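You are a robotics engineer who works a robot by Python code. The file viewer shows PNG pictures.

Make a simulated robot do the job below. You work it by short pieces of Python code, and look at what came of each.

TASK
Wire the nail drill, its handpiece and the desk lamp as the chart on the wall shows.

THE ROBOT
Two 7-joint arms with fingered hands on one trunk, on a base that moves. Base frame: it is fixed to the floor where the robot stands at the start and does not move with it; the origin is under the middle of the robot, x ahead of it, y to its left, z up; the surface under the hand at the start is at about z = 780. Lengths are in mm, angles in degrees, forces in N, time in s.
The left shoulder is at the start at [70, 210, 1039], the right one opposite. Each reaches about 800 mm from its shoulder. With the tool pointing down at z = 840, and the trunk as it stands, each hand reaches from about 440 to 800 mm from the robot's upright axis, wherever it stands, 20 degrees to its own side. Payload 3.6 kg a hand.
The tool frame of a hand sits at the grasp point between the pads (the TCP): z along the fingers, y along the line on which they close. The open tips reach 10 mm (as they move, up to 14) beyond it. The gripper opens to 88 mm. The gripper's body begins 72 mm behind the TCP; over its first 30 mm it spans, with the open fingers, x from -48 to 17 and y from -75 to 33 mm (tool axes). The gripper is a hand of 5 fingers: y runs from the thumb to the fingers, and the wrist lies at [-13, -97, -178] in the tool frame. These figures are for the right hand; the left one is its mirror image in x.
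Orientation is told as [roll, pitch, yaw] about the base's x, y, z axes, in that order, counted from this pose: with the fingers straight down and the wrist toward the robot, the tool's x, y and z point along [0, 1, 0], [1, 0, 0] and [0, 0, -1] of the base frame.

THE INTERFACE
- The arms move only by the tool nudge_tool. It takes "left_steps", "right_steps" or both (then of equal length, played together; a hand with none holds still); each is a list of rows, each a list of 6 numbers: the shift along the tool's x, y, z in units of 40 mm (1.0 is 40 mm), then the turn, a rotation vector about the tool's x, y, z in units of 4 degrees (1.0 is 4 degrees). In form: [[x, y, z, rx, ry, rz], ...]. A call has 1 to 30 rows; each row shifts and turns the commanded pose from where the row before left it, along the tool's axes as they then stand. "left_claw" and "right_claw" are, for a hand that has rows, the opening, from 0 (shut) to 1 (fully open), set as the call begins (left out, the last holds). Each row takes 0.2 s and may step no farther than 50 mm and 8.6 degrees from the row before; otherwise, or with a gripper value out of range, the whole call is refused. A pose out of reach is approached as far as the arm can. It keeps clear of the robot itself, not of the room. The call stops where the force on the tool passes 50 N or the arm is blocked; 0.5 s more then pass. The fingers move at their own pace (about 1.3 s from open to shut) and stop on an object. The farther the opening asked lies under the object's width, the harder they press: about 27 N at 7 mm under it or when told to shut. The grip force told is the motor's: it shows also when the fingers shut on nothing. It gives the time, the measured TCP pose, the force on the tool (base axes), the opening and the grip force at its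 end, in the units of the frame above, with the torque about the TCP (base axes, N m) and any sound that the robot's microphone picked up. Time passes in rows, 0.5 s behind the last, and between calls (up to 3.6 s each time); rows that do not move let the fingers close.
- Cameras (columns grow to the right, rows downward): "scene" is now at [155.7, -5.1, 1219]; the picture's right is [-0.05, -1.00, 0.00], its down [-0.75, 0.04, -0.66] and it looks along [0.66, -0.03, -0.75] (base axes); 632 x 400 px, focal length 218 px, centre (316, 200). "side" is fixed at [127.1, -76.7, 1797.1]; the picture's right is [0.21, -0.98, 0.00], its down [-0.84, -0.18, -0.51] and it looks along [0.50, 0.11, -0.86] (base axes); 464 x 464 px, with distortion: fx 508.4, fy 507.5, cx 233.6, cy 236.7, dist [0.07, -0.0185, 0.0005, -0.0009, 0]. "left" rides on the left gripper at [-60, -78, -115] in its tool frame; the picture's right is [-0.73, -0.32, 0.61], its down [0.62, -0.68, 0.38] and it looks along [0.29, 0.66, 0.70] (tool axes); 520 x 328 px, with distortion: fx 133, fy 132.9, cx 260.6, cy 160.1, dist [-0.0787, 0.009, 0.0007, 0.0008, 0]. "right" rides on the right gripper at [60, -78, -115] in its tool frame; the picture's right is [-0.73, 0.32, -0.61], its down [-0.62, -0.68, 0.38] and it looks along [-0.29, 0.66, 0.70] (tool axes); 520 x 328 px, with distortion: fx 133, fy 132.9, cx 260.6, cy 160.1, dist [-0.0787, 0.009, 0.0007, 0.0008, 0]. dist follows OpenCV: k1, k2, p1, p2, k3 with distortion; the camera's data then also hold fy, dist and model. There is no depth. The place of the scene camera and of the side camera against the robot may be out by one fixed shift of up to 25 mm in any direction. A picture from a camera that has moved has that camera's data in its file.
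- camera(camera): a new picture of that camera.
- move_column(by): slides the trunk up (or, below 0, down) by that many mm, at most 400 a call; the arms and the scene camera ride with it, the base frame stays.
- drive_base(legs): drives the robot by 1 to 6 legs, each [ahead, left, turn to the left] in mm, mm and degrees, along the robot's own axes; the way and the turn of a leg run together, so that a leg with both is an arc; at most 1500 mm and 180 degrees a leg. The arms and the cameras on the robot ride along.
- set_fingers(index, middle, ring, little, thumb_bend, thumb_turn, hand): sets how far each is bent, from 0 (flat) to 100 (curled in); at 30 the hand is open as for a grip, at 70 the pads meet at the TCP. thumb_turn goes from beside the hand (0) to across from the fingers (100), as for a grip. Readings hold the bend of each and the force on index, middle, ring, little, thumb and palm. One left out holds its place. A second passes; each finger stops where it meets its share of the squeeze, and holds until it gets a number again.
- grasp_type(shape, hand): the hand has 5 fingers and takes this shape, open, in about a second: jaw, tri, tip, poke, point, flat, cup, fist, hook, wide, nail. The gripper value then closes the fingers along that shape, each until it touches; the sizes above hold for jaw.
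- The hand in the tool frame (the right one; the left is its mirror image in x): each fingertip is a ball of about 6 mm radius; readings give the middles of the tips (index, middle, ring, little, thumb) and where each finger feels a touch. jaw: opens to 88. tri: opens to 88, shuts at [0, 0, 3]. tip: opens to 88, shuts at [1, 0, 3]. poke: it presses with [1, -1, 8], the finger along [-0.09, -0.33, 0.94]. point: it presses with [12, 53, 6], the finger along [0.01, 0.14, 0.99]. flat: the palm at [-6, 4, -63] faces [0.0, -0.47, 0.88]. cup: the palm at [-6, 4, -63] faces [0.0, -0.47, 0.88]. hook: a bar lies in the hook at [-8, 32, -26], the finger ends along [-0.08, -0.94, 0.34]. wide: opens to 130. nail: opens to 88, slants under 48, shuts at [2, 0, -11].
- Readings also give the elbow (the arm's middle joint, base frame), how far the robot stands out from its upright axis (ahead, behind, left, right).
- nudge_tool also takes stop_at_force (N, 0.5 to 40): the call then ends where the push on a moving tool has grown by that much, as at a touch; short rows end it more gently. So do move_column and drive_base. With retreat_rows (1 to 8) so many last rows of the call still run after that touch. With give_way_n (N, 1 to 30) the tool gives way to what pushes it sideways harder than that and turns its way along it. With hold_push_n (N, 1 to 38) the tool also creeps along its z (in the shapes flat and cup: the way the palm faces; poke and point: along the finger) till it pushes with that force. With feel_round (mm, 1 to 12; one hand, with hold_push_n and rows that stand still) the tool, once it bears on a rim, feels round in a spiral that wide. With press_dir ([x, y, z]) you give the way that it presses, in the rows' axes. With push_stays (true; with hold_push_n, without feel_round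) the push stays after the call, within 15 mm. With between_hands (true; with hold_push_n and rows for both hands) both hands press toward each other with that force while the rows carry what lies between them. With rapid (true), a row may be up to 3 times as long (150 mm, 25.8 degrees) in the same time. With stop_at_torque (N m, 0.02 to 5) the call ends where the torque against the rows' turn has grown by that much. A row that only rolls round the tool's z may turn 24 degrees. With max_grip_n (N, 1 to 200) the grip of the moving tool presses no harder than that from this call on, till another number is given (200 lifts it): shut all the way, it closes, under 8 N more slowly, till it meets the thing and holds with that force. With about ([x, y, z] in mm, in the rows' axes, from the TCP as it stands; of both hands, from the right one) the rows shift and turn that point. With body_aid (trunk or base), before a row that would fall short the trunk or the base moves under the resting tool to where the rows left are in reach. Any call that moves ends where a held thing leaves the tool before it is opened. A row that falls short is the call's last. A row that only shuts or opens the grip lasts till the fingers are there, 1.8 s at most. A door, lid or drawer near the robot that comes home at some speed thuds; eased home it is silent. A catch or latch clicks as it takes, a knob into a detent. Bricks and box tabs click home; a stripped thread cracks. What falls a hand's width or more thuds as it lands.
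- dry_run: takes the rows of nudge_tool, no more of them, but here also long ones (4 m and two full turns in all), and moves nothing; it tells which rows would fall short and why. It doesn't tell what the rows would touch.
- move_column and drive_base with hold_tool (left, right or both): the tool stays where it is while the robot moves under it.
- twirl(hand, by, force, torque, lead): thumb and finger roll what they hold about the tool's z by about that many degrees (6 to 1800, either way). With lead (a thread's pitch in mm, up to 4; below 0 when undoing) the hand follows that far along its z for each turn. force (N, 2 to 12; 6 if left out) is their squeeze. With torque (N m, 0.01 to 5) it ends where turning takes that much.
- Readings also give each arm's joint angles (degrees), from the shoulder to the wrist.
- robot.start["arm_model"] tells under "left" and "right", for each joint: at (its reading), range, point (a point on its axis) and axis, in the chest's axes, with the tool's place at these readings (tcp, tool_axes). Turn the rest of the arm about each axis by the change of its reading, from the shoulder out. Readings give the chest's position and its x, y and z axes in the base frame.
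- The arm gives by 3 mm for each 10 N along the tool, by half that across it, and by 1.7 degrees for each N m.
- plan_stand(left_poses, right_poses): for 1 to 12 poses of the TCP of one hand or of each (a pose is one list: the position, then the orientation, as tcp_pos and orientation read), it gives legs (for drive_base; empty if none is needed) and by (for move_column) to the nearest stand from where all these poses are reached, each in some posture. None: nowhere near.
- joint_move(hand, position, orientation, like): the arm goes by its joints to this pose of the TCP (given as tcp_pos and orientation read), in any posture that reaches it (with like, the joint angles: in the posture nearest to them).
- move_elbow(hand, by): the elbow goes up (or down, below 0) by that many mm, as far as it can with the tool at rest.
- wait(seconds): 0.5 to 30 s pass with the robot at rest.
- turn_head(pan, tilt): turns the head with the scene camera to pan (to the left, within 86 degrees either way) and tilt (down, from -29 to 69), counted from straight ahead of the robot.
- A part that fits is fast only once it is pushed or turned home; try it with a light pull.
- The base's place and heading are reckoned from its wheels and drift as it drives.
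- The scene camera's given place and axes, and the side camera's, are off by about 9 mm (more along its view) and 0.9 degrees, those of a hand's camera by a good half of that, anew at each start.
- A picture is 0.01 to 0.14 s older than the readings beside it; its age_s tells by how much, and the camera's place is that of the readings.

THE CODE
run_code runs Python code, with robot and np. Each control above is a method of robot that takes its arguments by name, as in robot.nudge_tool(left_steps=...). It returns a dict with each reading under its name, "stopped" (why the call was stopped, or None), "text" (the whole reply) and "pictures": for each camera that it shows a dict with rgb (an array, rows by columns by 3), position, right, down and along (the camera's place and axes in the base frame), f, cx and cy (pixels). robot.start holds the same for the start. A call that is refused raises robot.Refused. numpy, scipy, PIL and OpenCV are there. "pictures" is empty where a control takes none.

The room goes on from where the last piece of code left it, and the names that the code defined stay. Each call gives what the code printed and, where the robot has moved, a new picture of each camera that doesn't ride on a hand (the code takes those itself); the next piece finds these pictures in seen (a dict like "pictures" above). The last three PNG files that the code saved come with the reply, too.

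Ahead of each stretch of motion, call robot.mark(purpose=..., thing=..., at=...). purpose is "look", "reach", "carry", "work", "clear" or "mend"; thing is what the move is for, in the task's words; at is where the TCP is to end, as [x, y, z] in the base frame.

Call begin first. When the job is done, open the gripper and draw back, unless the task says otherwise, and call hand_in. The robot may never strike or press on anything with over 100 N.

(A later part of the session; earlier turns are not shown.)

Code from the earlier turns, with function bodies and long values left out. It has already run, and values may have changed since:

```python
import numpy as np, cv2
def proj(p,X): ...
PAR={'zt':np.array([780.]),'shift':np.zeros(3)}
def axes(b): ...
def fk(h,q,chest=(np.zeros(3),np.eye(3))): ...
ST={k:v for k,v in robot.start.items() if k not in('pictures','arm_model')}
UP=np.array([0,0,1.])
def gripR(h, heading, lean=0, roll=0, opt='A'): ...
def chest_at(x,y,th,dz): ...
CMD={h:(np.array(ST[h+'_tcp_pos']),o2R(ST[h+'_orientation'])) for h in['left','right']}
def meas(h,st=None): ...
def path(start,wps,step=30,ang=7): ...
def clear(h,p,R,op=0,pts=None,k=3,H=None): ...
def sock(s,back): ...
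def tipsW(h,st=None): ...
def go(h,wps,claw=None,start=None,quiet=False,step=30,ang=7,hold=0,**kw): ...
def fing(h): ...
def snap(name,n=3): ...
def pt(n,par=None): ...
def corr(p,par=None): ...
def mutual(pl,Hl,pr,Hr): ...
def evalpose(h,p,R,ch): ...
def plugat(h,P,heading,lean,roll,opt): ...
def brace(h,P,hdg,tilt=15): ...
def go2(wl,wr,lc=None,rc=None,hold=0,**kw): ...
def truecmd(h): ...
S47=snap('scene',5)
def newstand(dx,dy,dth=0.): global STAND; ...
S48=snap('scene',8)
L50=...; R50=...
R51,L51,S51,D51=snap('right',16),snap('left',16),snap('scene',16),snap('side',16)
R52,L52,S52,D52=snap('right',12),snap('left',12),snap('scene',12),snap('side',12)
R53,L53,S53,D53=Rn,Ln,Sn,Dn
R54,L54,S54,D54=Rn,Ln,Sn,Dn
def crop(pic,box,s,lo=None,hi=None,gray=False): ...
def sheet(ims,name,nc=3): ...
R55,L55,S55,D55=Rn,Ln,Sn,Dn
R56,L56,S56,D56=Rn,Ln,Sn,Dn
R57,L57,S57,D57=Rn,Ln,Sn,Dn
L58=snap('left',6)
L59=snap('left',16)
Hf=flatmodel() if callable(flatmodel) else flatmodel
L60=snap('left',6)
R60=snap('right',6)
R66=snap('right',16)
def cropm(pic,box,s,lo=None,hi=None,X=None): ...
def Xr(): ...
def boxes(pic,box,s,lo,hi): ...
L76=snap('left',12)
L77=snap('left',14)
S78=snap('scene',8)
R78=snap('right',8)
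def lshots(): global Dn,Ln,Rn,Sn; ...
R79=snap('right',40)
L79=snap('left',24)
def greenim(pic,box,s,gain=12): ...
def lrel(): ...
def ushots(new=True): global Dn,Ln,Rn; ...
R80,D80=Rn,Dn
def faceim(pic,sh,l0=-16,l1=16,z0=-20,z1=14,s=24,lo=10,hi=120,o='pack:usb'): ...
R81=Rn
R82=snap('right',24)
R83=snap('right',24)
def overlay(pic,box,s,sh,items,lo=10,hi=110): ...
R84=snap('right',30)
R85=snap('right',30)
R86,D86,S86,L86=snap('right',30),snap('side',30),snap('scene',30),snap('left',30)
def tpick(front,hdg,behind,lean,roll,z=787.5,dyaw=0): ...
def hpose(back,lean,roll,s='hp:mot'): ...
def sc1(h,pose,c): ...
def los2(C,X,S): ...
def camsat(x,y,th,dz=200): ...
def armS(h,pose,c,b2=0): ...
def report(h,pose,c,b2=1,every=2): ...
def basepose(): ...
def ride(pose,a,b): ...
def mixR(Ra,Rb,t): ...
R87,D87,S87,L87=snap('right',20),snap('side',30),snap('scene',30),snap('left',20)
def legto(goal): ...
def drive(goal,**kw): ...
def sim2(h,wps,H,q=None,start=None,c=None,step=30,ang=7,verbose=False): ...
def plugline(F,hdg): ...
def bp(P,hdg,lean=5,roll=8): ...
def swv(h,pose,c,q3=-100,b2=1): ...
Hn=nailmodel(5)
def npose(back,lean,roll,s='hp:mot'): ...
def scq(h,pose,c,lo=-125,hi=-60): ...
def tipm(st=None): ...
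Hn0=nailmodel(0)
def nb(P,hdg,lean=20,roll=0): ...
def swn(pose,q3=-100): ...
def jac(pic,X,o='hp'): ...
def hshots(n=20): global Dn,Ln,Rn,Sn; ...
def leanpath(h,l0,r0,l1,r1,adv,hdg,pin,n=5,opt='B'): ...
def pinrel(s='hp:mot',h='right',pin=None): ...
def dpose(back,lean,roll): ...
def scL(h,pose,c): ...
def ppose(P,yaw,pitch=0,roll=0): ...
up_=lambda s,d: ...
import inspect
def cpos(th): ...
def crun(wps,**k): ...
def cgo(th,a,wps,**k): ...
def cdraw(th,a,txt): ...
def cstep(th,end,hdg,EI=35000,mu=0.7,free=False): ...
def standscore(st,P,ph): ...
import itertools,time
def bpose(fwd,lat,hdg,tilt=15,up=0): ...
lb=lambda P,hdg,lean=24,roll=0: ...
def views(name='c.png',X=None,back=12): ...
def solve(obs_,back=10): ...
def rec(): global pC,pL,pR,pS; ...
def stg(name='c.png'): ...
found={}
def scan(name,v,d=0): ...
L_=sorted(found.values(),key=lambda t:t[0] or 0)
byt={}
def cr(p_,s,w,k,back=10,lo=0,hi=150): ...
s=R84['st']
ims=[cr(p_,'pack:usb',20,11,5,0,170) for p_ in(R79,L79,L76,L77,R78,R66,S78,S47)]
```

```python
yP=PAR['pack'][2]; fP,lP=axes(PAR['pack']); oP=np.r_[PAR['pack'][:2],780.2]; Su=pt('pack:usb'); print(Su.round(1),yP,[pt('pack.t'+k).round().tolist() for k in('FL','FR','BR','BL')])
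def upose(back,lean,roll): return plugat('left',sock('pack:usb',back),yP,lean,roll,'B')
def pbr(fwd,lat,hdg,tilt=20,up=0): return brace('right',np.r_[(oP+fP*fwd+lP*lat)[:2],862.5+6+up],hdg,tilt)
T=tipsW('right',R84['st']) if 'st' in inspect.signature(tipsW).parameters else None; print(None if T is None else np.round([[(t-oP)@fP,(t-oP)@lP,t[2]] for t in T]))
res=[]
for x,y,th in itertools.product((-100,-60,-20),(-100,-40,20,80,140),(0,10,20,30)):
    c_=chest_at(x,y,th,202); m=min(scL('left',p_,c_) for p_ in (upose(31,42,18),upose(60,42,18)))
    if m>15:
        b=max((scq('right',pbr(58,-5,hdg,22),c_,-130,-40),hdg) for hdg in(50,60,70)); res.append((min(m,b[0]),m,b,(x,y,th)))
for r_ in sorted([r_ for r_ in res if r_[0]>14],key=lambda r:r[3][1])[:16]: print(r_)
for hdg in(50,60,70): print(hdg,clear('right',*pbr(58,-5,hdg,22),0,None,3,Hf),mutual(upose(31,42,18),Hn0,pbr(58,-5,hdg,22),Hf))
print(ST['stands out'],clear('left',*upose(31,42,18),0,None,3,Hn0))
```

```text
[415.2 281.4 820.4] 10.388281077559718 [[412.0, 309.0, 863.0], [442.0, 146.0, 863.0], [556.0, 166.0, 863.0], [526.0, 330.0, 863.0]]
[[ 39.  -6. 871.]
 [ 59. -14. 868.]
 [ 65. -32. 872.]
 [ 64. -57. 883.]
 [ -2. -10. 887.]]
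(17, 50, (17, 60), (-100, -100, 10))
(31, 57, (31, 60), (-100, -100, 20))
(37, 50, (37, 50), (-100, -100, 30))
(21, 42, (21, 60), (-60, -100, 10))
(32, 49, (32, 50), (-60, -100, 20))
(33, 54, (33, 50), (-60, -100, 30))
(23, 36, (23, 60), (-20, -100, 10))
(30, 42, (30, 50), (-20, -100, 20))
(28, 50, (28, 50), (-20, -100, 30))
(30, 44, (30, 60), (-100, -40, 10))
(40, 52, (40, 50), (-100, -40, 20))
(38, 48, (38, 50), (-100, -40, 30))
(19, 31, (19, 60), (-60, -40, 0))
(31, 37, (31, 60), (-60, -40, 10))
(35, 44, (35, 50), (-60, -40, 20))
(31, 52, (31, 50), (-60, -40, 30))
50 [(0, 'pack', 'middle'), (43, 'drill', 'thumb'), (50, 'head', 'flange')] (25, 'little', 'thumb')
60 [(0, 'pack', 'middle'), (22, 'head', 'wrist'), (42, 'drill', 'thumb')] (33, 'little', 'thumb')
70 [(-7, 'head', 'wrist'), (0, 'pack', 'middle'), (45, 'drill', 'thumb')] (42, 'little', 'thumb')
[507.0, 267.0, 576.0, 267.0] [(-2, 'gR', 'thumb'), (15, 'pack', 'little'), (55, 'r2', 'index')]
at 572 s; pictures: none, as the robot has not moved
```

```python
for y in(-220,-180,-140):
    print(y,[(x,th,min(scL('left',p_,chest_at(x,y,th,202)) for p_ in (upose(31,42,18),upose(60,42,18))),scq('right',pbr(52,-5,52,22),chest_at(x,y,th,202),-130,-40)) for x in(-100,-70) for th in(20,28,36)])
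goal=(-90,-140,26); cN=chest_at(*goal,202)
report('right',pbr(52,-5,52,22),cN,1,2); print(); report('left',upose(31,42,18),cN,1,2)
```

```text
-220 [(-100, 20, 41, -99), (-100, 28, 35, 16), (-100, 36, -99, 32), (-70, 20, 44, 1), (-70, 28, 40, 19), (-70, 36, 33, 32)]
-180 [(-100, 20, 52, 13), (-100, 28, 46, 27), (-100, 36, 35, 39), (-70, 20, 55, 16), (-70, 28, 50, 28), (-70, 36, 44, 36)]
-140 [(-100, 20, 56, 24), (-100, 28, 54, 36), (-100, 36, 40, 38), (-70, 20, 57, 25), (-70, 28, 55, 36), (-70, 36, 47, 34)]
    [  91   -5 -145   69   36  -25  105] elbow [ 320 -125 1222] 2 (54, 'head')
    [  88   -2 -138   69   37  -28   96] elbow [ 327 -139 1209] 9 (54, 'head')
    [  85    1 -132   69   37  -31   89] elbow [ 333 -152 1195] 15 (54, 'head')
    [  81    4 -125   69   36  -33   82] elbow [ 336 -164 1179] 22 (54, 'head')
    [  77    6 -118   69   35  -36   75] elbow [ 337 -176 1162] 29 (54, 'head')
    [  73    8 -111   69   34  -39   69] elbow [ 335 -186 1144] 31 (54, 'head')
    [  69   10 -103   69   32  -41   63] elbow [ 332 -194 1126] 33 (54, 'head')
    [ 64  10 -96  69  30 -44  57] elbow [ 325 -201 1108] 33 (54, 'head')
    [ 60  11 -88  69  27 -46  51] elbow [ 317 -206 1090] 34 (54, 'head')
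    [ 55  10 -81  69  25 -48  45] elbow [ 307 -209 1073] 33 (54, 'head')
    [ 51   9 -74  69  22 -50  40] elbow [ 295 -210 1056] 31 (54, 'head')
    [ 47   8 -66  69  19 -52  34] elbow [ 281 -209 1041] 29 (54, 'head')
    [ 43   6 -59  69  16 -53  28] elbow [ 266 -205 1028] 28 (54, 'head')
    [ 39   3 -52  69  13 -54  23] elbow [ 250 -200 1016] 26 (54, 'head')
    [ 36   0 -45  69  10 -55  17] elbow [ 234 -194 1006] 23 (54, 'head')
    [ 33  -3 -39  69   6 -56  12] elbow [ 217 -185  999] 20 (54, 'head')
    [ 30  -7 -32  69   3 -56   6] elbow [ 200 -175  994] 16 (54, 'head')
    [ 28 -11 -26  69   0 -56   0] elbow [ 183 -164  991] 12 (54, 'head')
    [ 26 -15 -20  69  -4 -56  -5] elbow [ 167 -151  991] 8 (54, 'head')
    [ 25 -19 -14  69  -7 -56 -11] elbow [ 152 -138  994] 4 (54, 'head')

    [ 85 -18 141  68 -58 -57 155] elbow [ 180  137 1195] 5 (133, 'pack')
    [  31  -13   28   68   16  -79 -149] elbow [ 64 108 996] 2 (127, 'drill')
    [  29   -9   20   68   21  -78 -145] elbow [ 52 121 989] 3 (131, 'drill')
    [  27   -5   14   68   27  -76 -140] elbow [ 40 137 984] 5 (133, 'pack')
    [  27    0    7   68   32  -73 -136] elbow [ 28 153 982] 8 (133, 'pack')
    [  26    4    0   68   38  -71 -132] elbow [ 18 171 982] 10 (133, 'pack')
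    [  27    8   -7   68   43  -68 -128] elbow [ 10 188 984] 13 (133, 'pack')
    [  27   13  -13   68   48  -65 -125] elbow [  3 206 989] 16 (133, 'pack')
    [  29   17  -20   68   53  -61 -122] elbow [ -3 224 996] 20 (133, 'pack')
    [  31   21  -28   68   58  -57 -119] elbow [  -7  242 1005] 24 (133, 'pack')
    [  33   25  -35   68   63  -53 -116] elbow [  -9  258 1016] 28 (133, 'pack')
    [  36   28  -43   68   68  -49 -113] elbow [  -9  274 1029] 32 (133, 'pack')
    [  40   31  -52   68   73  -45 -111] elbow [  -7  287 1043] 36 (133, 'pack')
    [  44   33  -61   68   78  -40 -110] elbow [  -4  300 1059] 41 (133, 'pack')
    [  49   35  -70   68   84  -36 -108] elbow [   1  310 1075] 45 (133, 'pack')
    [  54   36  -80   68   90  -31 -108] elbow [   8  318 1093] 50 (133, 'pack')
    [  60   37  -90   68   97  -27 -109] elbow [  16  323 1110] 54 (133, 'pack')
    [  65   36 -100   68  106  -22 -111] elbow [  26  326 1127] 47 (133, 'pack')
    [  70   35 -110   68  117  -18 -116] elbow [  37  327 1144] 37 (133, 'pack')
    [  75   33 -119   68  133  -14 -125] elbow [  49  325 1160] 28 (133, 'pack')
    [  79   31 -128   68  156  -11 -143] elbow [  61  321 1175] 8 (133, 'pack')
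at 572 s; pictures: none, as the robot has not moved
```

```python
def qat(h,pose,c_,q3):
    sc,(Q,S_,E)=evalpose(h,*pose,c_); i=np.abs(Q[1,1,:,2]-q3).argmin(); return Q[1,1,i].round().astype(int).tolist()
for goal in((-90,-140,26),(-80,-100,20)):
    cN=chest_at(*goal,202); print(goal)
    for lean in(28,35,42):
        print('  ',lean,[(roll,qat('left',upose(31,lean,roll),cN,-105)[4:],[x[0] for x in clear('left',*upose(30,lean,roll),0,None,3,Hn0) if x[1]=='pack'],mutual(upose(30,lean,roll),Hn0,pbr(55,-5,55,22),Hf)[0]) for roll in(8,16,24)])
```

```text
(-90, -140, 26)
   28 [(8, [132, -38, -121], [4], 26), (16, [115, -34, -106], [4], 18), (24, [97, -34, -91], [4], 12)]
   35 [(8, [135, -30, -128], [9], 29), (16, [115, -27, -111], [9], 22), (24, [93, -27, -92], [9], 17)]
   42 [(8, [143, -24, -140], [14], 33), (16, [118, -20, -119], [14], 28), (24, [90, -20, -94], [14], 23)]
(-80, -100, 20)
   28 [(8, [118, -29, -104], [4], 26), (16, [97, -29, -86], [4], 18), (24, [80, -32, -70], [4], 12)]
   35 [(8, [119, -21, -110], [9], 29), (16, [92, -22, -86], [9], 22), (24, [71, -26, -67], [9], 17)]
   42 [(8, [135, -13, -129], [14], 33), (16, [86, -15, -86], [14], 28), (24, [60, -21, -62], [14], 23)]
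at 572 s; pictures: none, as the robot has not moved
```

```python
goal=(-90,-140,26); a0=np.array(ST['robot x, y, heading']); G_=np.array(goal,float); cN=chest_at(*goal,202)
pr,Rr_=meas('right'); CMD['right']=(truecmd('right'),CMD['right'][1]); print(CMD['right'][0].round(1),pr)
R1_=(np.r_[CMD['right'][0][:2]+[15,-25],905],CMD['right'][1])
L1_=(CMD['left'][0]+[10,-10,55],gripR('left',-4,40,22,'B'))
qR=sim2('right',[(CMD['right'][0]+[0,0,35],CMD['right'][1]),R1_],Hf); qL=sim2('left',[L1_],Hn)
for t in np.linspace(0,1,7):
    b=a0+(G_-a0)*t; cb=chest_at(*b,202)
    print(round(t,2),clear('left',*ride(L1_,a0,b),0,fk('left',qL,cb)[2],1,Hn),clear('right',*ride(R1_,a0,b),0,fk('right',qR,cb)[2],1,Hf))
L2_,R2_=ride(L1_,a0,G_),ride(R1_,a0,G_); print(L2_[0].round(),R2_[0].round(),mutual(L1_,Hn,R1_,Hf))
BH=pbr(55,-5,55,22,12); UH=upose(45,35,20); UH=(UH[0]-UH[1][:,2]*35,UH[1])
wr=[(BH[0]+[-25,5,35],mixR(R2_[1],BH[1],0.9)),BH]; wl=[(UH[0]+[-50,0,35],mixR(L2_[1],UH[1],0.8)),UH]
sim2('right',wr,Hf,q=qR,start=R2_,c=cN,verbose=True); sim2('left',wl+[upose(32,35,20)],Hn,q=qL,start=L2_,c=cN,verbose=True)
Pl=path(L2_,wl); Pr=path(R2_,wr); n=max(len(Pl),len(Pr)); print([mutual(Pl[min(i,len(Pl)-1)],Hn,Pr[min(i,len(Pr)-1)],Hf)[0] for i in range(n)])
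```

```text
[324.6 -84.5 820.9] [325.6 -81.6 833.1]
n 4 min clear ((2, 'drill', 'middle'), [325, -85, 838]) min margin (25, [48, 2, -84, 75, 41, -34, 5]) end [54, 8, -81, 87, 46, -42, 6]
n 2 min clear ((40, 'drill', 'index'), [245, -32, 872]) min margin (9, [68, 84, -110, 135, 32, -30, -40]) end [68, 84, -110, 135, 32, -30, -40]
0.0 [(48, 'drill', 'index')] [(69, 'drill', 'middle')]
0.17 [(57, 'drill', 'index')] [(53, 'knob', 'middle')]
0.33 [(69, 'drill', 'index')] [(57, 'knob', 'middle')]
0.5 [(79, 'r1', 'index')] [(70, 'drill', 'index')]
0.67 [(95, 'r1', 'index')] [(87, 'drill', 'thumb')]
0.83 [(126, 'r1', 'index')] [(99, 'drill', 'thumb')]
1.0 [(162, 'r1', 'index')] [(117, 'drill', 'thumb')]
[131. 255. 900.] [242. 224. 905.] (47, 'little', 'thumb')
((107, 'drill', 'thumb'), [269, 215, 902], 32, [53, 9, -79, 87, 41, -44, 12])
((101, 'drill', 'thumb'), [295, 206, 900], 34, [52, 11, -77, 87, 38, -46, 16])
((83, 'pack', 'ring'), [322, 197, 897], 32, [52, 12, -75, 86, 35, -49, 21])
((64, 'pack', 'ring'), [349, 188, 894], 30, [52, 12, -73, 84, 32, -51, 25])
((52, 'pack', 'middle'), [376, 178, 892], 28, [52, 12, -72, 82, 30, -53, 28])
((48, 'pack', 'middle'), [403, 169, 889], 26, [52, 12, -70, 79, 27, -55, 31])
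((30, 'pack', 'middle'), [416, 167, 872], 29, [51, 11, -70, 75, 26, -52, 32])
((12, 'pack', 'middle'), [428, 164, 854], 31, [51, 10, -70, 71, 25, -50, 32])
((142, 'drill', 'index'), [156, 256, 896], 13, [70, 79, -109, 131, 37, -31, -42])
((122, 'drill', 'index'), [182, 258, 893], 17, [71, 75, -109, 127, 42, -31, -45])
((105, 'drill', 'index'), [208, 259, 889], 22, [73, 70, -109, 122, 47, -31, -48])
((91, 'drill', 'index'), [234, 260, 886], 27, [75, 65, -109, 117, 52, -30, -51])
((82, 'drill', 'index'), [259, 262, 882], 32, [77, 61, -110, 112, 58, -29, -55])
((80, 'drill', 'index'), [285, 263, 878], 36, [78, 56, -111, 106, 65, -28, -60])
((80, 'drill', 'index'), [311, 264, 875], 36, [79, 51, -111, 100, 73, -27, -66])
((67, 'gR', 'index'), [328, 264, 863], 35, [78, 48, -112, 94, 78, -26, -71])
((49, 'gR', 'index'), [344, 264, 852], 36, [77, 44, -111, 88, 84, -25, -76])
((33, 'gR', 'thumb'), [361, 264, 840], 37, [75, 40, -110, 82, 90, -25, -83])
((14, 'gR', 'thumb'), [376, 272, 826], 39, [72, 37, -108, 75, 96, -26, -92])
((3, 'gR', 'thumb'), [392, 280, 813], 43, [69, 33, -104, 66, 102, -27, -100])
[50, 54, 59, 64, 71, 77, 66, 64, 51, 37]
at 572 s; pictures: scene, side
```

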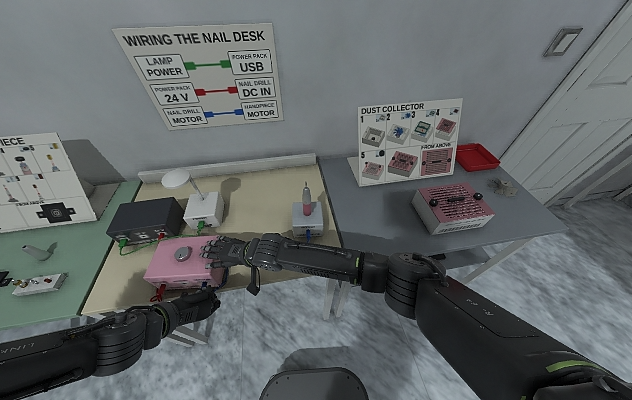

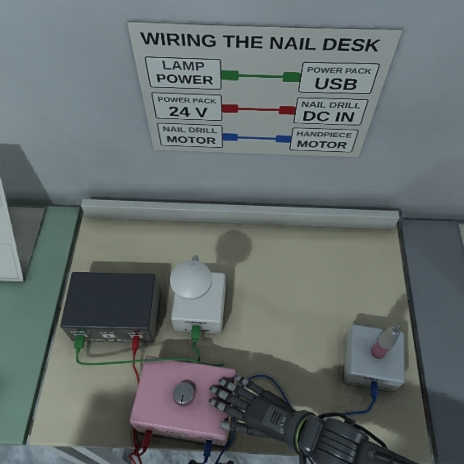

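```python
robot.mark(purpose='clear',thing='nail drill',at=[float(v) for v in R1_[0]])
r=go2([(*L1_,15,5)],[(CMD['right'][0]+[0,0,35],CMD['right'][1],18,5),(*R1_,25,5)])
if r is not None and not r['stopped']:
    pS1=snap('side',5); pC1=snap('scene',5); pL1=snap('left',5); pR1=snap('right',5)
    sheet([crop(pC1,(135,225,260,345),6),crop(pL1,(170,110,350,290),4),crop(pR1,(150,70,290,210),5)],'c.png',3)
```

```text
t 573.9 stopped: None
  left [249.9, -37.1, 899.5] [40.2, 22.2, -93.8] F [0.8, -0.9, 0.5] T [-0.02, -0.02, 0.0] open 25.4 grip 0.1 q [65.0, 85.0, -107.0, 136.0, 30.0, -31.0, -39.0]
  right [339.4, -108.7, 904.8] [-4.3, -12.8, 74.8] F [0.2, 0.6, 0.0] T [-0.04, 0.0, 0.01] open 0.0 grip 0.1 q [53.0, 7.0, -80.0, 88.0, 43.0, -43.0, 7.0]
  > left joints allow a turn about the tool's z of: [110.0, -10.0]
  > right joints allow a turn about the tool's z of: [60.0, -90.0]
at 574 s; pictures: scene, side
```

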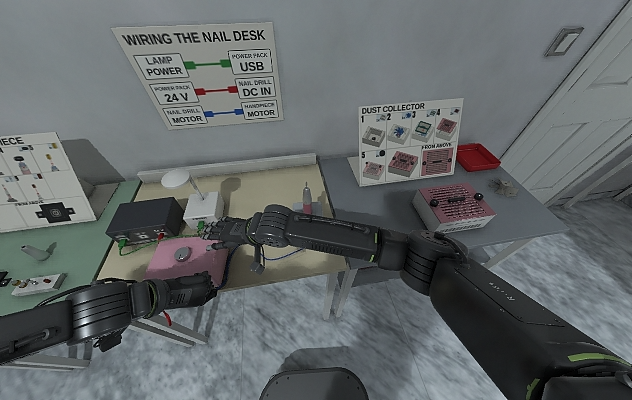

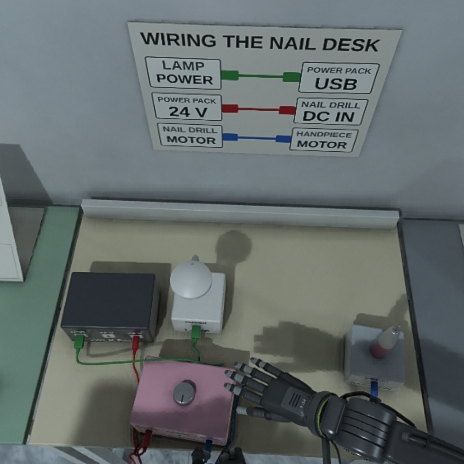

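View /

```text
3.2G	/
644K	/bin
4.0K	/bin/[
4.0K	/bin/arch
4.0K	/bin/awk
4.0K	/bin/b2sum
4.0K	/bin/base32
4.0K	/bin/base64
4.0K	/bin/basename
4.0K	/bin/basenc
4.0K	/bin/bash
4.0K	/bin/bashbug
4.0K	/bin/cat
4.0K	/bin/chcon
4.0K	/bin/chgrp
4.0K	/bin/chmod
4.0K	/bin/chown
4.0K	/bin/chroot
4.0K	/bin/cksum
4.0K	/bin/cmp
4.0K	/bin/comm
4.0K	/bin/convert
4.0K	/bin/coreutils
4.0K	/bin/cp
4.0K	/bin/csplit
4.0K	/bin/cut
4.0K	/bin/date
4.0K	/bin/dd
4.0K	/bin/df
4.0K	/bin/diff
4.0K	/bin/diff3
4.0K	/bin/dir
4.0K	/bin/dircolors
4.0K	/bin/dirname
4.0K	/bin/du
4.0K	/bin/echo
4.0K	/bin/egrep
4.0K	/bin/env
4.0K	/bin/expand
4.0K	/bin/expr
4.0K	/bin/factor
4.0K	/bin/false
4.0K	/bin/fgrep
4.0K	/bin/find
4.0K	/bin/fmt
4.0K	/bin/fold
4.0K	/bin/free
4.0K	/bin/gawk
4.0K	/bin/grep
4.0K	/bin/groups
4.0K	/bin/gunzip
4.0K	/bin/gzexe
4.0K	/bin/gzip
4.0K	/bin/head
4.0K	/bin/hostid
4.0K	/bin/hugetop
4.0K	/bin/id
4.0K	/bin/install
4.0K	/bin/join
4.0K	/bin/kill
4.0K	/bin/less
4.0K	/bin/lesskey
4.0K	/bin/link
4.0K	/bin/ln
4.0K	/bin/logname
4.0K	/bin/ls
4.0K	/bin/md5sum
4.0K	/bin/mkdir
4.0K	/bin/mkfifo
4.0K	/bin/mknod
4.0K	/bin/mktemp
4.0K	/bin/mv
4.0K	/bin/nice
4.0K	/bin/nl
4.0K	/bin/nohup
4.0K	/bin/nproc
4.0K	/bin/numfmt
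4.0K	/bin/od
4.0K	/bin/paste
4.0K	/bin/pathchk
4.0K	/bin/pgrep
4.0K	/bin/pidof
4.0K	/bin/pidwait
4.0K	/bin/pinky
4.0K	/bin/pkill
4.0K	/bin/pmap
4.0K	/bin/pr
4.0K	/bin/printenv
4.0K	/bin/printf
4.0K	/bin/ps
4.0K	/bin/ptx
4.0K	/bin/pwd
4.0K	/bin/pwdx
4.0K	/bin/python
4.0K	/bin/python3
4.0K	/bin/readlink
4.0K	/bin/realpath
4.0K	/bin/rm
4.0K	/bin/rmdir
4.0K	/bin/runcon
4.0K	/bin/sdiff
4.0K	/bin/sed
4.0K	/bin/seq
4.0K	/bin/sh
4.0K	/bin/sha1sum
4.0K	/bin/sha224sum
4.0K	/bin/sha256sum
4.0K	/bin/sha384sum
4.0K	/bin/sha512sum
4.0K	/bin/shred
4.0K	/bin/shuf
4.0K	/bin/slabtop
4.0K	/bin/sleep
4.0K	/bin/sort
4.0K	/bin/split
4.0K	/bin/stat
4.0K	/bin/stdbuf
4.0K	/bin/stty
4.0K	/bin/sum
4.0K	/bin/sync
4.0K	/bin/sysctl
4.0K	/bin/tac
4.0K	/bin/tail
4.0K	/bin/tar
4.0K	/bin/tee
4.0K	/bin/test
4.0K	/bin/timeout
4.0K	/bin/tload
4.0K	/bin/top
4.0K	/bin/touch
4.0K	/bin/tr
4.0K	/bin/true
4.0K	/bin/truncate
4.0K	/bin/tsort
4.0K	/bin/tty
4.0K	/bin/uname
4.0K	/bin/uncompress
4.0K	/bin/unexpand
4.0K	/bin/uniq
4.0K	/bin/unlink
4.0K	/bin/uptime
4.0K	/bin/users
4.0K	/bin/vdir
4.0K	/bin/vmstat
4.0K	/bin/w
4.0K	/bin/watch
4.0K	/bin/wc
4.0K	/bin/which
4.0K	/bin/who
4.0K	/bin/whoami
4.0K	/bin/xargs
4.0K	/bin/yes
4.0K	/bin/zcat
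4.0K	/bin/zcmp
4.0K	/bin/zdiff
4.0K	/bin/zegrep
4.0K	/bin/zfgrep
4.0K	/bin/zforce
4.0K	/bin/zgrep
4.0K	/bin/zless
4.0K	/bin/zmore
4.0K	/bin/znew
4.0K	/container_info.json
0	/dev
0	/dev/btrfs-control
0	/dev/console
0	/dev/cpu_dma_latency
0	/dev/fd
0	/dev/full
0	/dev/fuse
0	/dev/hwrng
0	/dev/kmsg
0	/dev/kvm
0	/dev/loop-control
0	/dev/loop0
0	/dev/loop1
0	/dev/loop2
0	/dev/loop3
0	/dev/loop4
0	/dev/loop5
0	/dev/loop6
0	/dev/loop7
0	/dev/net
0	/dev/null
0	/dev/ptmx
0	/dev/pts
0	/dev/random
0	/dev/shm
0	/dev/stderr
0	/dev/stdin
0	/dev/stdout
0	/dev/tty
0	/dev/tty0
0	/dev/tty1
0	/dev/tty10
0	/dev/tty11
0	/dev/tty12
0	/dev/tty13
0	/dev/tty14
0	/dev/tty15
0	/dev/tty16
0	/dev/tty17
0	/dev/tty18
0	/dev/tty19
0	/dev/tty2
0	/dev/tty20
0	/dev/tty21
0	/dev/tty22
0	/dev/tty23
0	/dev/tty24
0	/dev/tty25
0	/dev/tty26
0	/dev/tty27
0	/dev/tty28
0	/dev/tty29
0	/dev/tty3
0	/dev/tty30
0	/dev/tty31
0	/dev/tty32
0	/dev/tty33
0	/dev/tty34
0	/dev/tty35
0	/dev/tty36
0	/dev/tty37
0	/dev/tty38
0	/dev/tty39
0	/dev/tty4
0	/dev/tty40
0	/dev/tty41
0	/dev/tty42
0	/dev/tty43
0	/dev/tty44
0	/dev/tty45
0	/dev/tty46
0	/dev/tty47
0	/dev/tty48
0	/dev/tty49
0	/dev/tty5
0	/dev/tty50
0	/dev/tty51
0	/dev/tty52
0	/dev/tty53
0	/dev/tty54
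0	/dev/tty55
0	/dev/tty56
0	/dev/tty57
0	/dev/tty58
0	/dev/tty59
0	/dev/tty6
0	/dev/tty60
0	/dev/tty61
0	/dev/tty62
0	/dev/tty63
0	/dev/tty7
0	/dev/tty8
0	/dev/tty9
0	/dev/ttyS0
0	/dev/urandom
0	/dev/userfaultfd
0	/dev/vcs
0	/dev/vcs1
0	/dev/vcsa
0	/dev/vcsa1
0	/dev/vcsu
0	/dev/vcsu1
0	/dev/vda
0	/dev/vdb
0	/dev/vga_arbiter
0	/dev/vsock
0	/dev/zero
0	/dev/zram0
524K	/etc
4.0K	/etc/group
4.0K	/etc/hostname
4.0K	/etc/hosts
4.0K	/etc/ld-nix.so.preload
4.0K	/etc/ld.so.preload
4.0K	/etc/nsswitch.conf
4.0K	/etc/passwd
4.0K	/etc/profile.d
4.0K	/etc/protocols
4.0K	/etc/resolv.conf
4.0K	/etc/services
476K	/etc/ssl
12K	/home
4.0K	/home/agent
4.0K	/home/setup
4.0K	/include
44K	/include/gawkapi.h
32K	/lib
4.0K	/lib/bash
4.0K	/lib/gawk
4.0K	/lib/libguard.so
4.0K	/lib/libproc2.la
4.0K	/lib/libproc2.so
4.0K	/lib/libproc2.so.1
4.0K	/lib/libproc2.so.1.0.2
8.0K	/lib64
4.0K	/lib64/ld-linux-x86-64.so.2
28K	/libexec
4.0K	/libexec/awk
4.0K	/libexec/coreutils
4.0K	/libexec/frcode
4.0K	/libexec/less-osc8-open
4.0K	/libexec/lessecho
4.0K	/libexec/rmt
12K	/lost+found
337M	/mnt
337M	/mnt/sandboxing
1.2G	/nix
4.0K	/old_root
136M	/opt
0	/proc
4.0K	/root
4.0K	/sbin
36K	/sbin/free
40K	/sbin/hugetop
32K	/sbin/kill
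56K	/sbin/pgrep
28K	/sbin/pidof
56K	/sbin/pidwait
56K	/sbin/pkill
44K	/sbin/pmap
180K	/sbin/ps
24K	/sbin/pwdx
36K	/sbin/slabtop
36K	/sbin/sysctl
28K	/sbin/tload
172K	/sbin/top
24K	/sbin/uptime
48K	/sbin/vmstat
40K	/sbin/w
56K	/sbin/watch
1.8M	/share
4.0K	/share/awk
1.5M	/share/locale
308K	/share/man
0	/sys
0	/sys/block
0	/sys/bus
0	/sys/class
0	/sys/dev
0	/sys/devices
0	/sys/firmware
0	/sys/fs
0	/sys/kernel
0	/sys/module
0	/sys/power
4.0K	/tmp
24K	/usr
4.0K	/usr/bin
16K	/usr/local
8.0K	/var
4.0K	/var/tmp
1.6G	/workdir
4.0K	/workdir/pics
1.6G	/workdir/runs
```

```python
sheet([crop(pL1,(170,110,350,290),4),crop(pR1,(130,50,310,230),4)],'c.png',2)
```

```text
at 574 s; pictures: c.png
```

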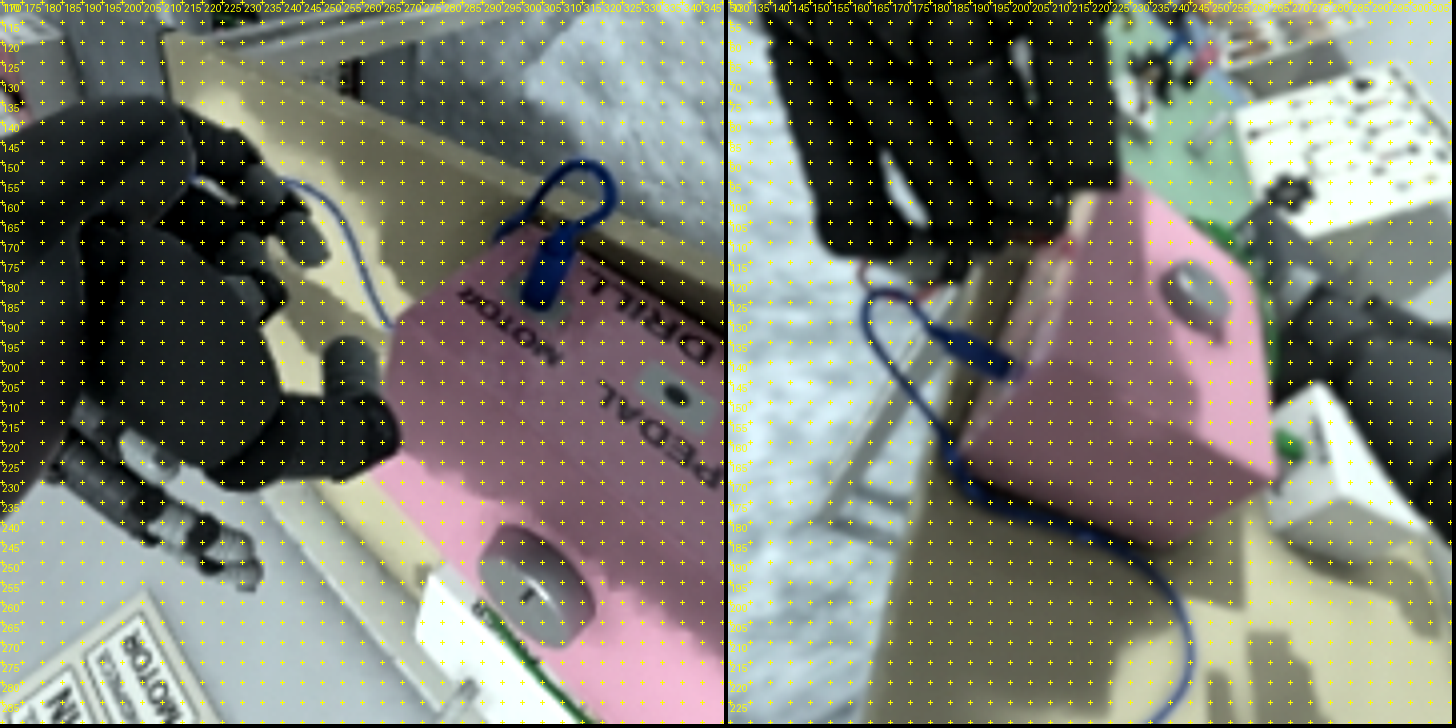

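```python
robot.mark(purpose='reach',thing='green plug',at=[float(v) for v in upose(32,35,20)[0]])
r=drive(goal)
pC=snap('scene',5); pS=snap('side',5); pL=snap('left',5); pR=snap('right',5)
m=proj(corr(pC),[pt('pack.tBL'),pt('lamp.bFR'),pt('drill.bFR'),pt('hp.bFR')]); print(m.round())
boxes(pC,(int(m[0,0])-25,int(m[0,1])-20,int(m[1,0])+45,int(m[2,1])+10),10,0,255).save('a.png')
cropm(pL,(200,120,340,260),6,X=np.array([Su,sock('pack:usb',25),pt('pack:12'),pt('pack.tFL'),pt('pack.bFL')])).save('b.png')
```

```text
t 576.0 stopped: None
  left [126.8, 258.4, 900.2] [40.3, 22.1, -69.9] F [-0.6, 1.1, 0.3] T [-0.01, -0.03, -0.02] open 25.4 grip 0.1 q [65.0, 85.0, -107.0, 136.0, 30.0, -31.0, -39.0]
  right [238.2, 228.0, 905.1] [-4.3, -12.7, 98.7] F [-0.3, 0.1, 0.1] T [0.01, 0.01, -0.01] open 0.0 grip 0.1 q [53.0, 7.0, -80.0, 88.0, 44.0, -43.0, 7.0]
base [ -89.3 -141.    26.5]
[[264. 177.]
 [340. 226.]
 [334. 288.]
 [448. 278.]]
at 576 s; pictures: scene, side, a.png, b.png
```

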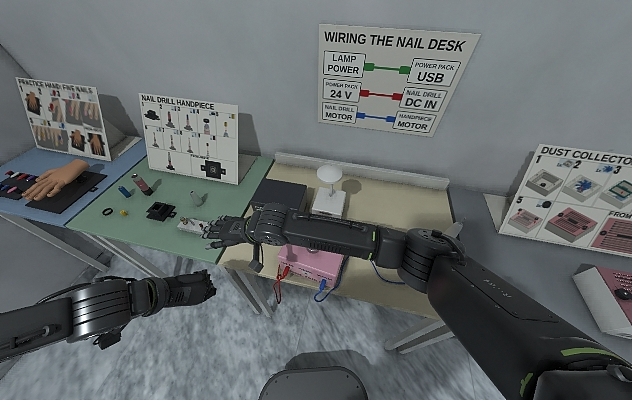

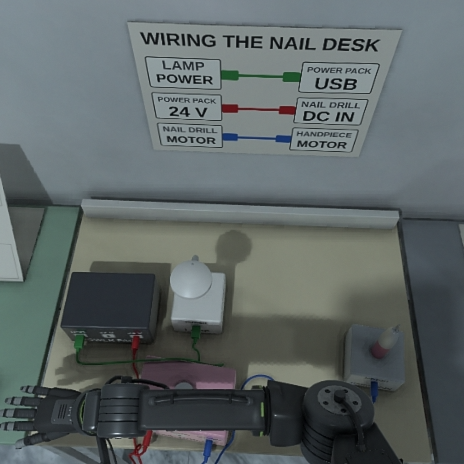

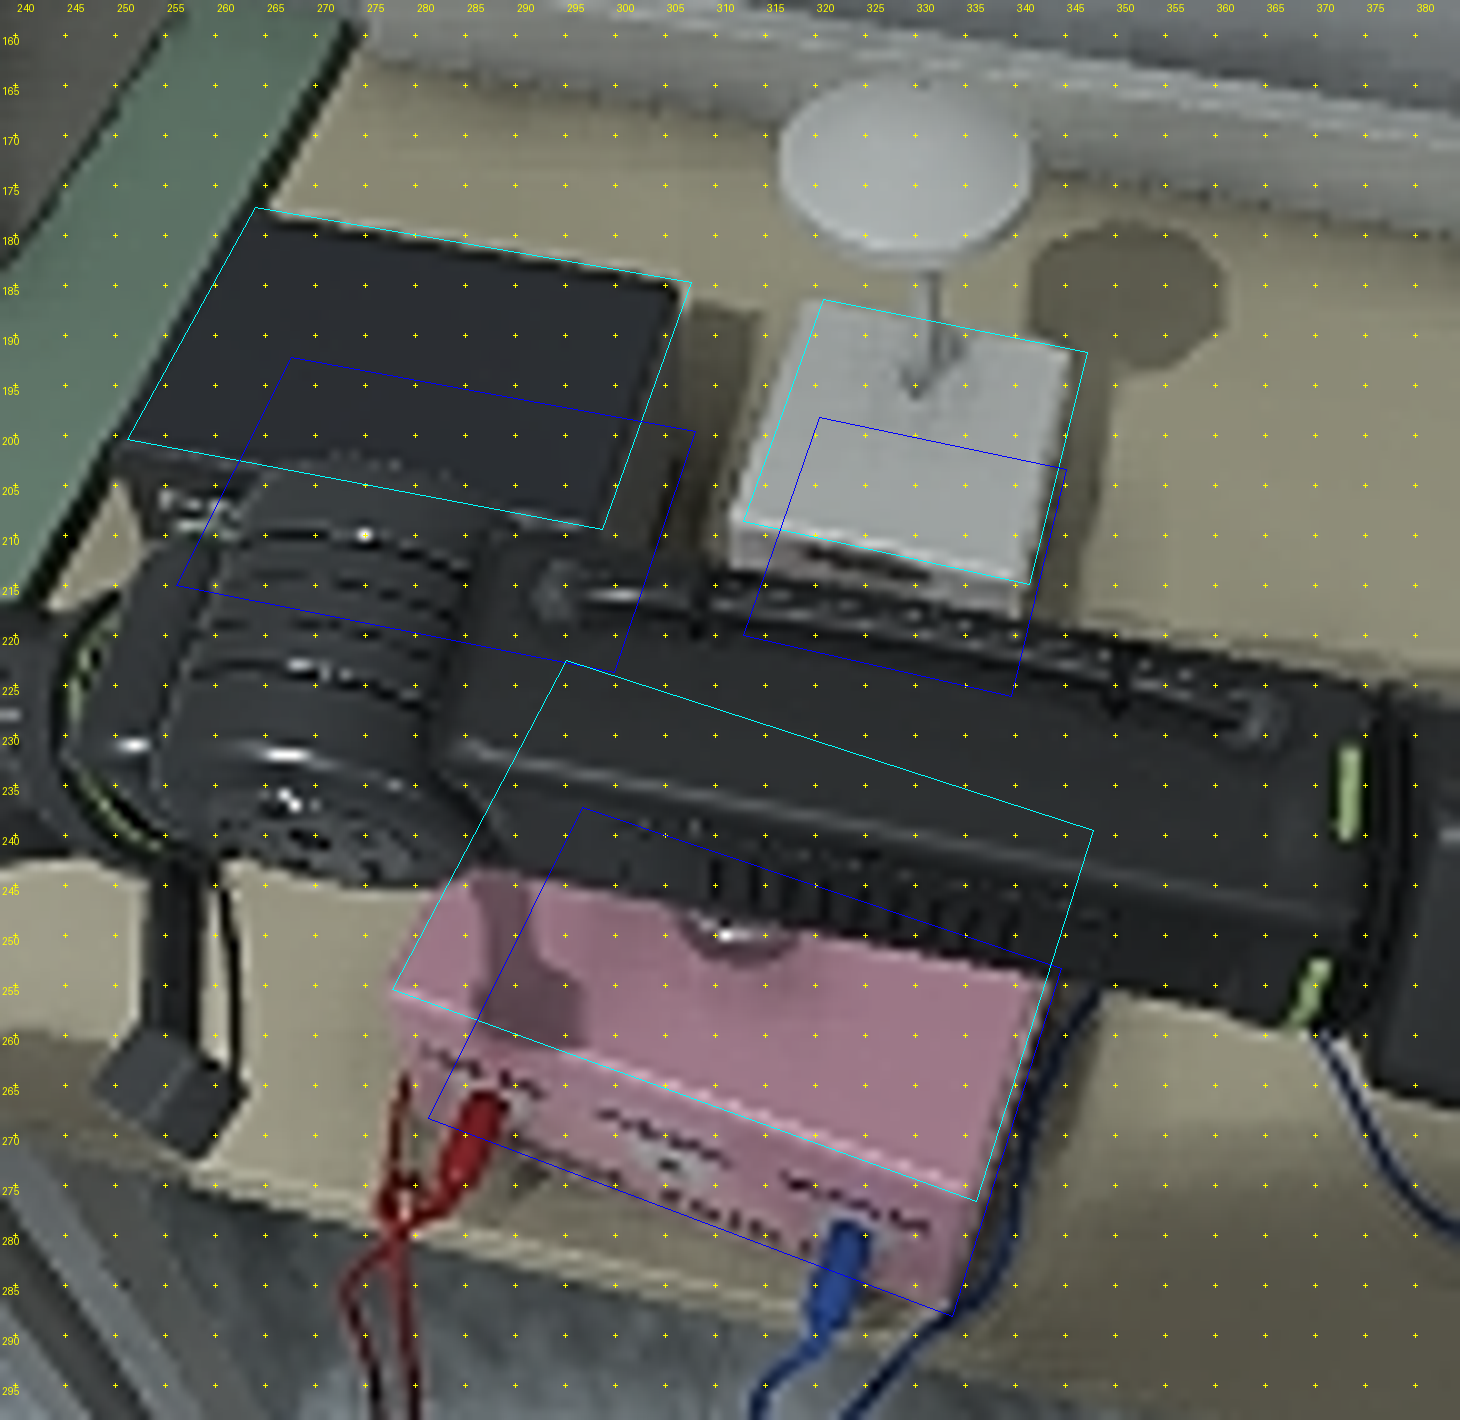

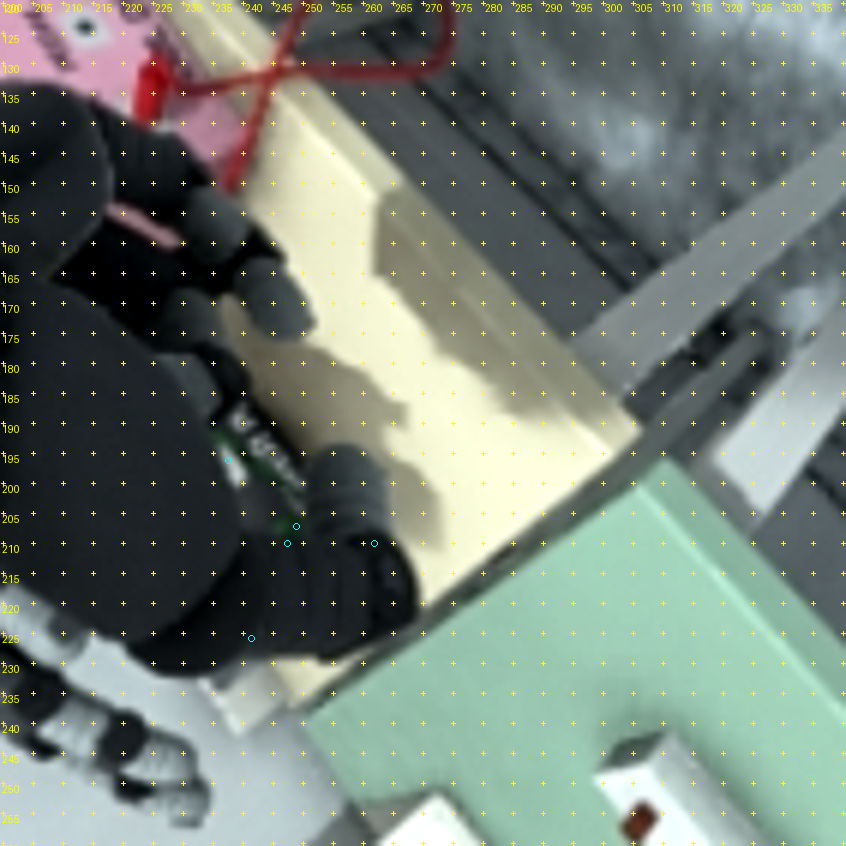

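```python
newstand(-1.5,3,0.4)
yP=PAR['pack'][2]; fP,lP=axes(PAR['pack']); oP=np.r_[PAR['pack'][:2],780.2]; Su=pt('pack:usb')
BH=pbr(55,-5,55,22,12); UH=upose(38,35,20); UH=(UH[0]-UH[1][:,2]*28,UH[1])
wr=[(BH[0]+[-25,5,35],mixR(CMD['right'][1],BH[1],0.9)),BH]; wl=[(UH[0]+[-50,0,35],mixR(CMD['left'][1],UH[1],0.8)),UH]
r=go2(wl,wr,lc=0.22,hold=1)
if r is not None and not r['stopped']:
    BP=pbr(55,-5,55,22,3)
    robot.mark(purpose='work',thing='power pack',at=[float(v) for v in BP[0]])
    r=go('right',[(*BP,5,5)],hold=7,hold_push_n=26,press_dir=[float(v) for v in CMD['right'][1].T@-UP],push_stays=True); fing('right')
pC=snap('scene',5); pS=snap('side',5); pL=snap('left',5); pR=snap('right',8)
def uviews(name='c.png',mark=True):
    X=np.array([Su,sock('pack:usb',25),sock('pack:usb',36),pt('pack:12')]+list(tipsW('left')[[0,4]])) if mark else None; ims=[]
    for p_,w,s in ((pR,26,12),(pL,36,9),(pS,20,16)):
        m=proj(corr(p_),[sock('pack:usb',25)])[0].astype(int); ims.append(cropm(p_,(m[0]-w,m[1]-w,m[0]+w,m[1]+w),s,X=X))
    sheet(ims,name,3)
uviews(); print([np.round([(t-Su)@fP,(t-Su)@lP,(t-Su)[2]],1) for t in tipsW('left')[[0,4]]])
```

```text
t 578.6 stopped: None
  left [367.9, 272.6, 834.0] [35.1, 20.1, -78.9] F [-0.2, 0.6, 0.5] T [0.01, -0.02, -0.01] open 19.1 grip 0.0 q [73.0, 40.0, -106.0, 81.0, 89.0, -27.0, -84.0]
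  right [423.2, 168.2, 854.8] [-4.0, -6.1, 56.8] F [0.4, -0.4, 0.0] T [-0.03, 0.0, -0.02] open 0.0 grip 0.0 q [49.0, 10.0, -68.0, 74.0, 22.0, -53.0, 33.0]
  > left joints allow a turn about the tool's z of: [100.0, -110.0]
  > right joints allow a turn about the tool's z of: [50.0, -70.0]
t 581.1 stopped: None
  right [423.9, 169.7, 828.2] [-4.1, -10.3, 56.9] F [-1.5, -4.9, 24.0] T [1.71, -1.17, -0.18] open 0.0 grip 0.1 q [46.0, 9.0, -67.0, 70.0, 16.0, -45.0, 35.0]
  > right joints allow a turn about the tool's z of: [60.0, -60.0]
  tips [[9.3, 83.0, -25.5], [34.8, 48.6, -39.5]] ff [8.8, 10.6, 4.0, 0.0, 0.0, 0.0] touch [[10.7, 82.8, -21.4], [-9.2, 92.5, -17.6], [-26.8, 83.3, -18.8], None, None]
[array([-53.8, -22.6,  16.6]), array([-55. ,   6.7,  28.7])]
at 581 s; pictures: scene, side, c.png
```

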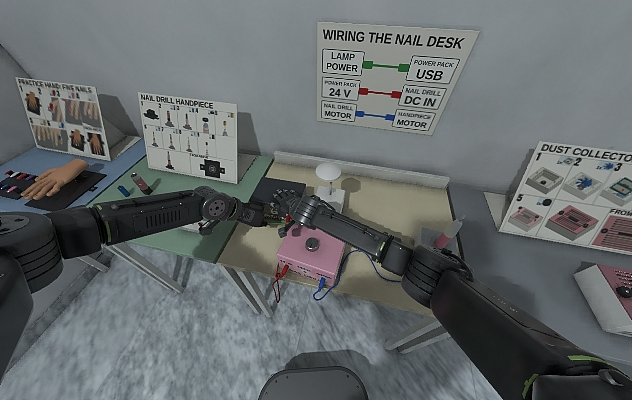

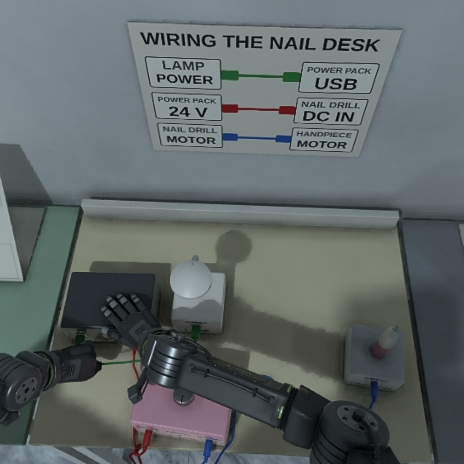

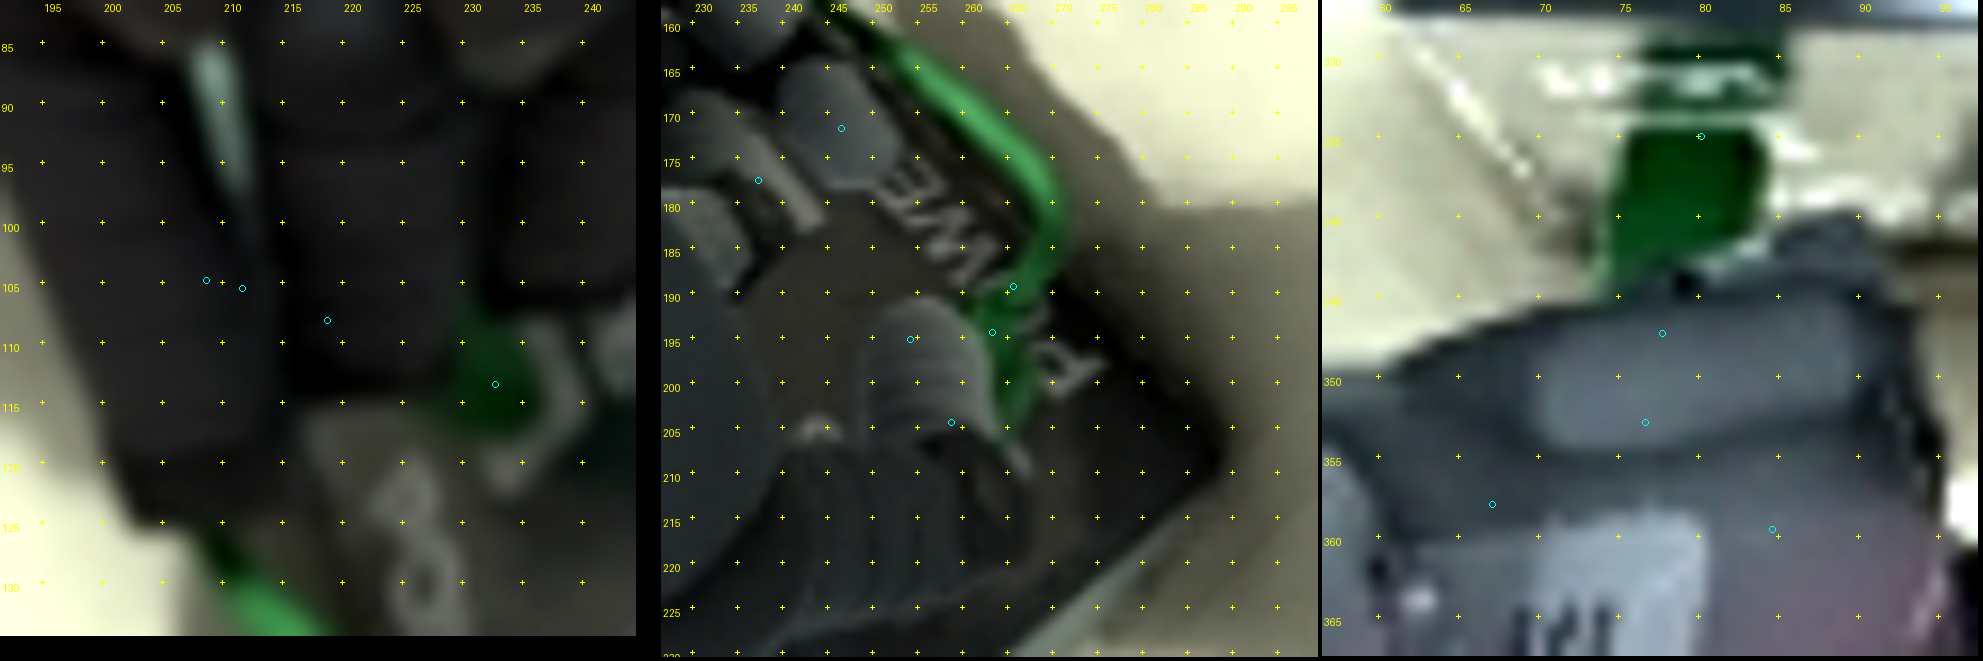

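```python
JL=jac(pL,sock('pack:usb',28),'pack'); JR=jac(pR,Su,'pack'); print(JL.round(2),JR.round(2))
A=np.vstack([JL,JR,np.eye(3)*0.3]); b=np.r_[1.0,1.1,0.8,0.3,0,0,0]; dX=np.linalg.lstsq(A,b,rcond=None)[0]; print(dX.round(1))
off=fP*dX[0]+lP*dX[1]+UP*dX[2]
pu,Ru=upose(33,35,20); pu=pu+off+Ru[:,1]*1.5
pRb=pR; pSb=pS
robot.mark(purpose='reach',thing='green plug',at=[float(v) for v in pu])
r=go('left',[(pu-Ru[:,2]*12,Ru,6,3),(pu,Ru,4,3)],hold=1,stop_at_force=3)
print([np.round([(t-Su-off)@fP,(t-Su-off)@lP,(t-Su-off)[2]],1) for t in tipsW('left')[[0,4]]],ST['left_finger forces'])
pS=snap('side',5); pL=snap('left',5); pR=snap('right',8); uviews()
```

```text
[[-0.21  0.51 -0.58]
 [ 0.45  0.58  0.34]] [[ 0.51 -0.17  0.39]
 [ 0.2  -0.5  -0.42]]
[ 1.8  1.  -0.9]
t 584.0 stopped: None
  left [387.9, 282.5, 812.7] [35.1, 20.2, -78.9] F [0.3, 0.4, 0.7] T [-0.03, -0.01, -0.01] open 19.1 grip 0.0 q [68.0, 35.0, -101.0, 68.0, 98.0, -28.0, -98.0]
  > left joints allow a turn about the tool's z of: [110.0, -20.0]
[array([-33.1, -16. ,  -5.3]), array([-34.2,  13.4,   6.8])] [0.0, 0.1, 0.0, 0.0, 0.1, 0.0]
at 584 s; pictures: scene, side, c.png
```

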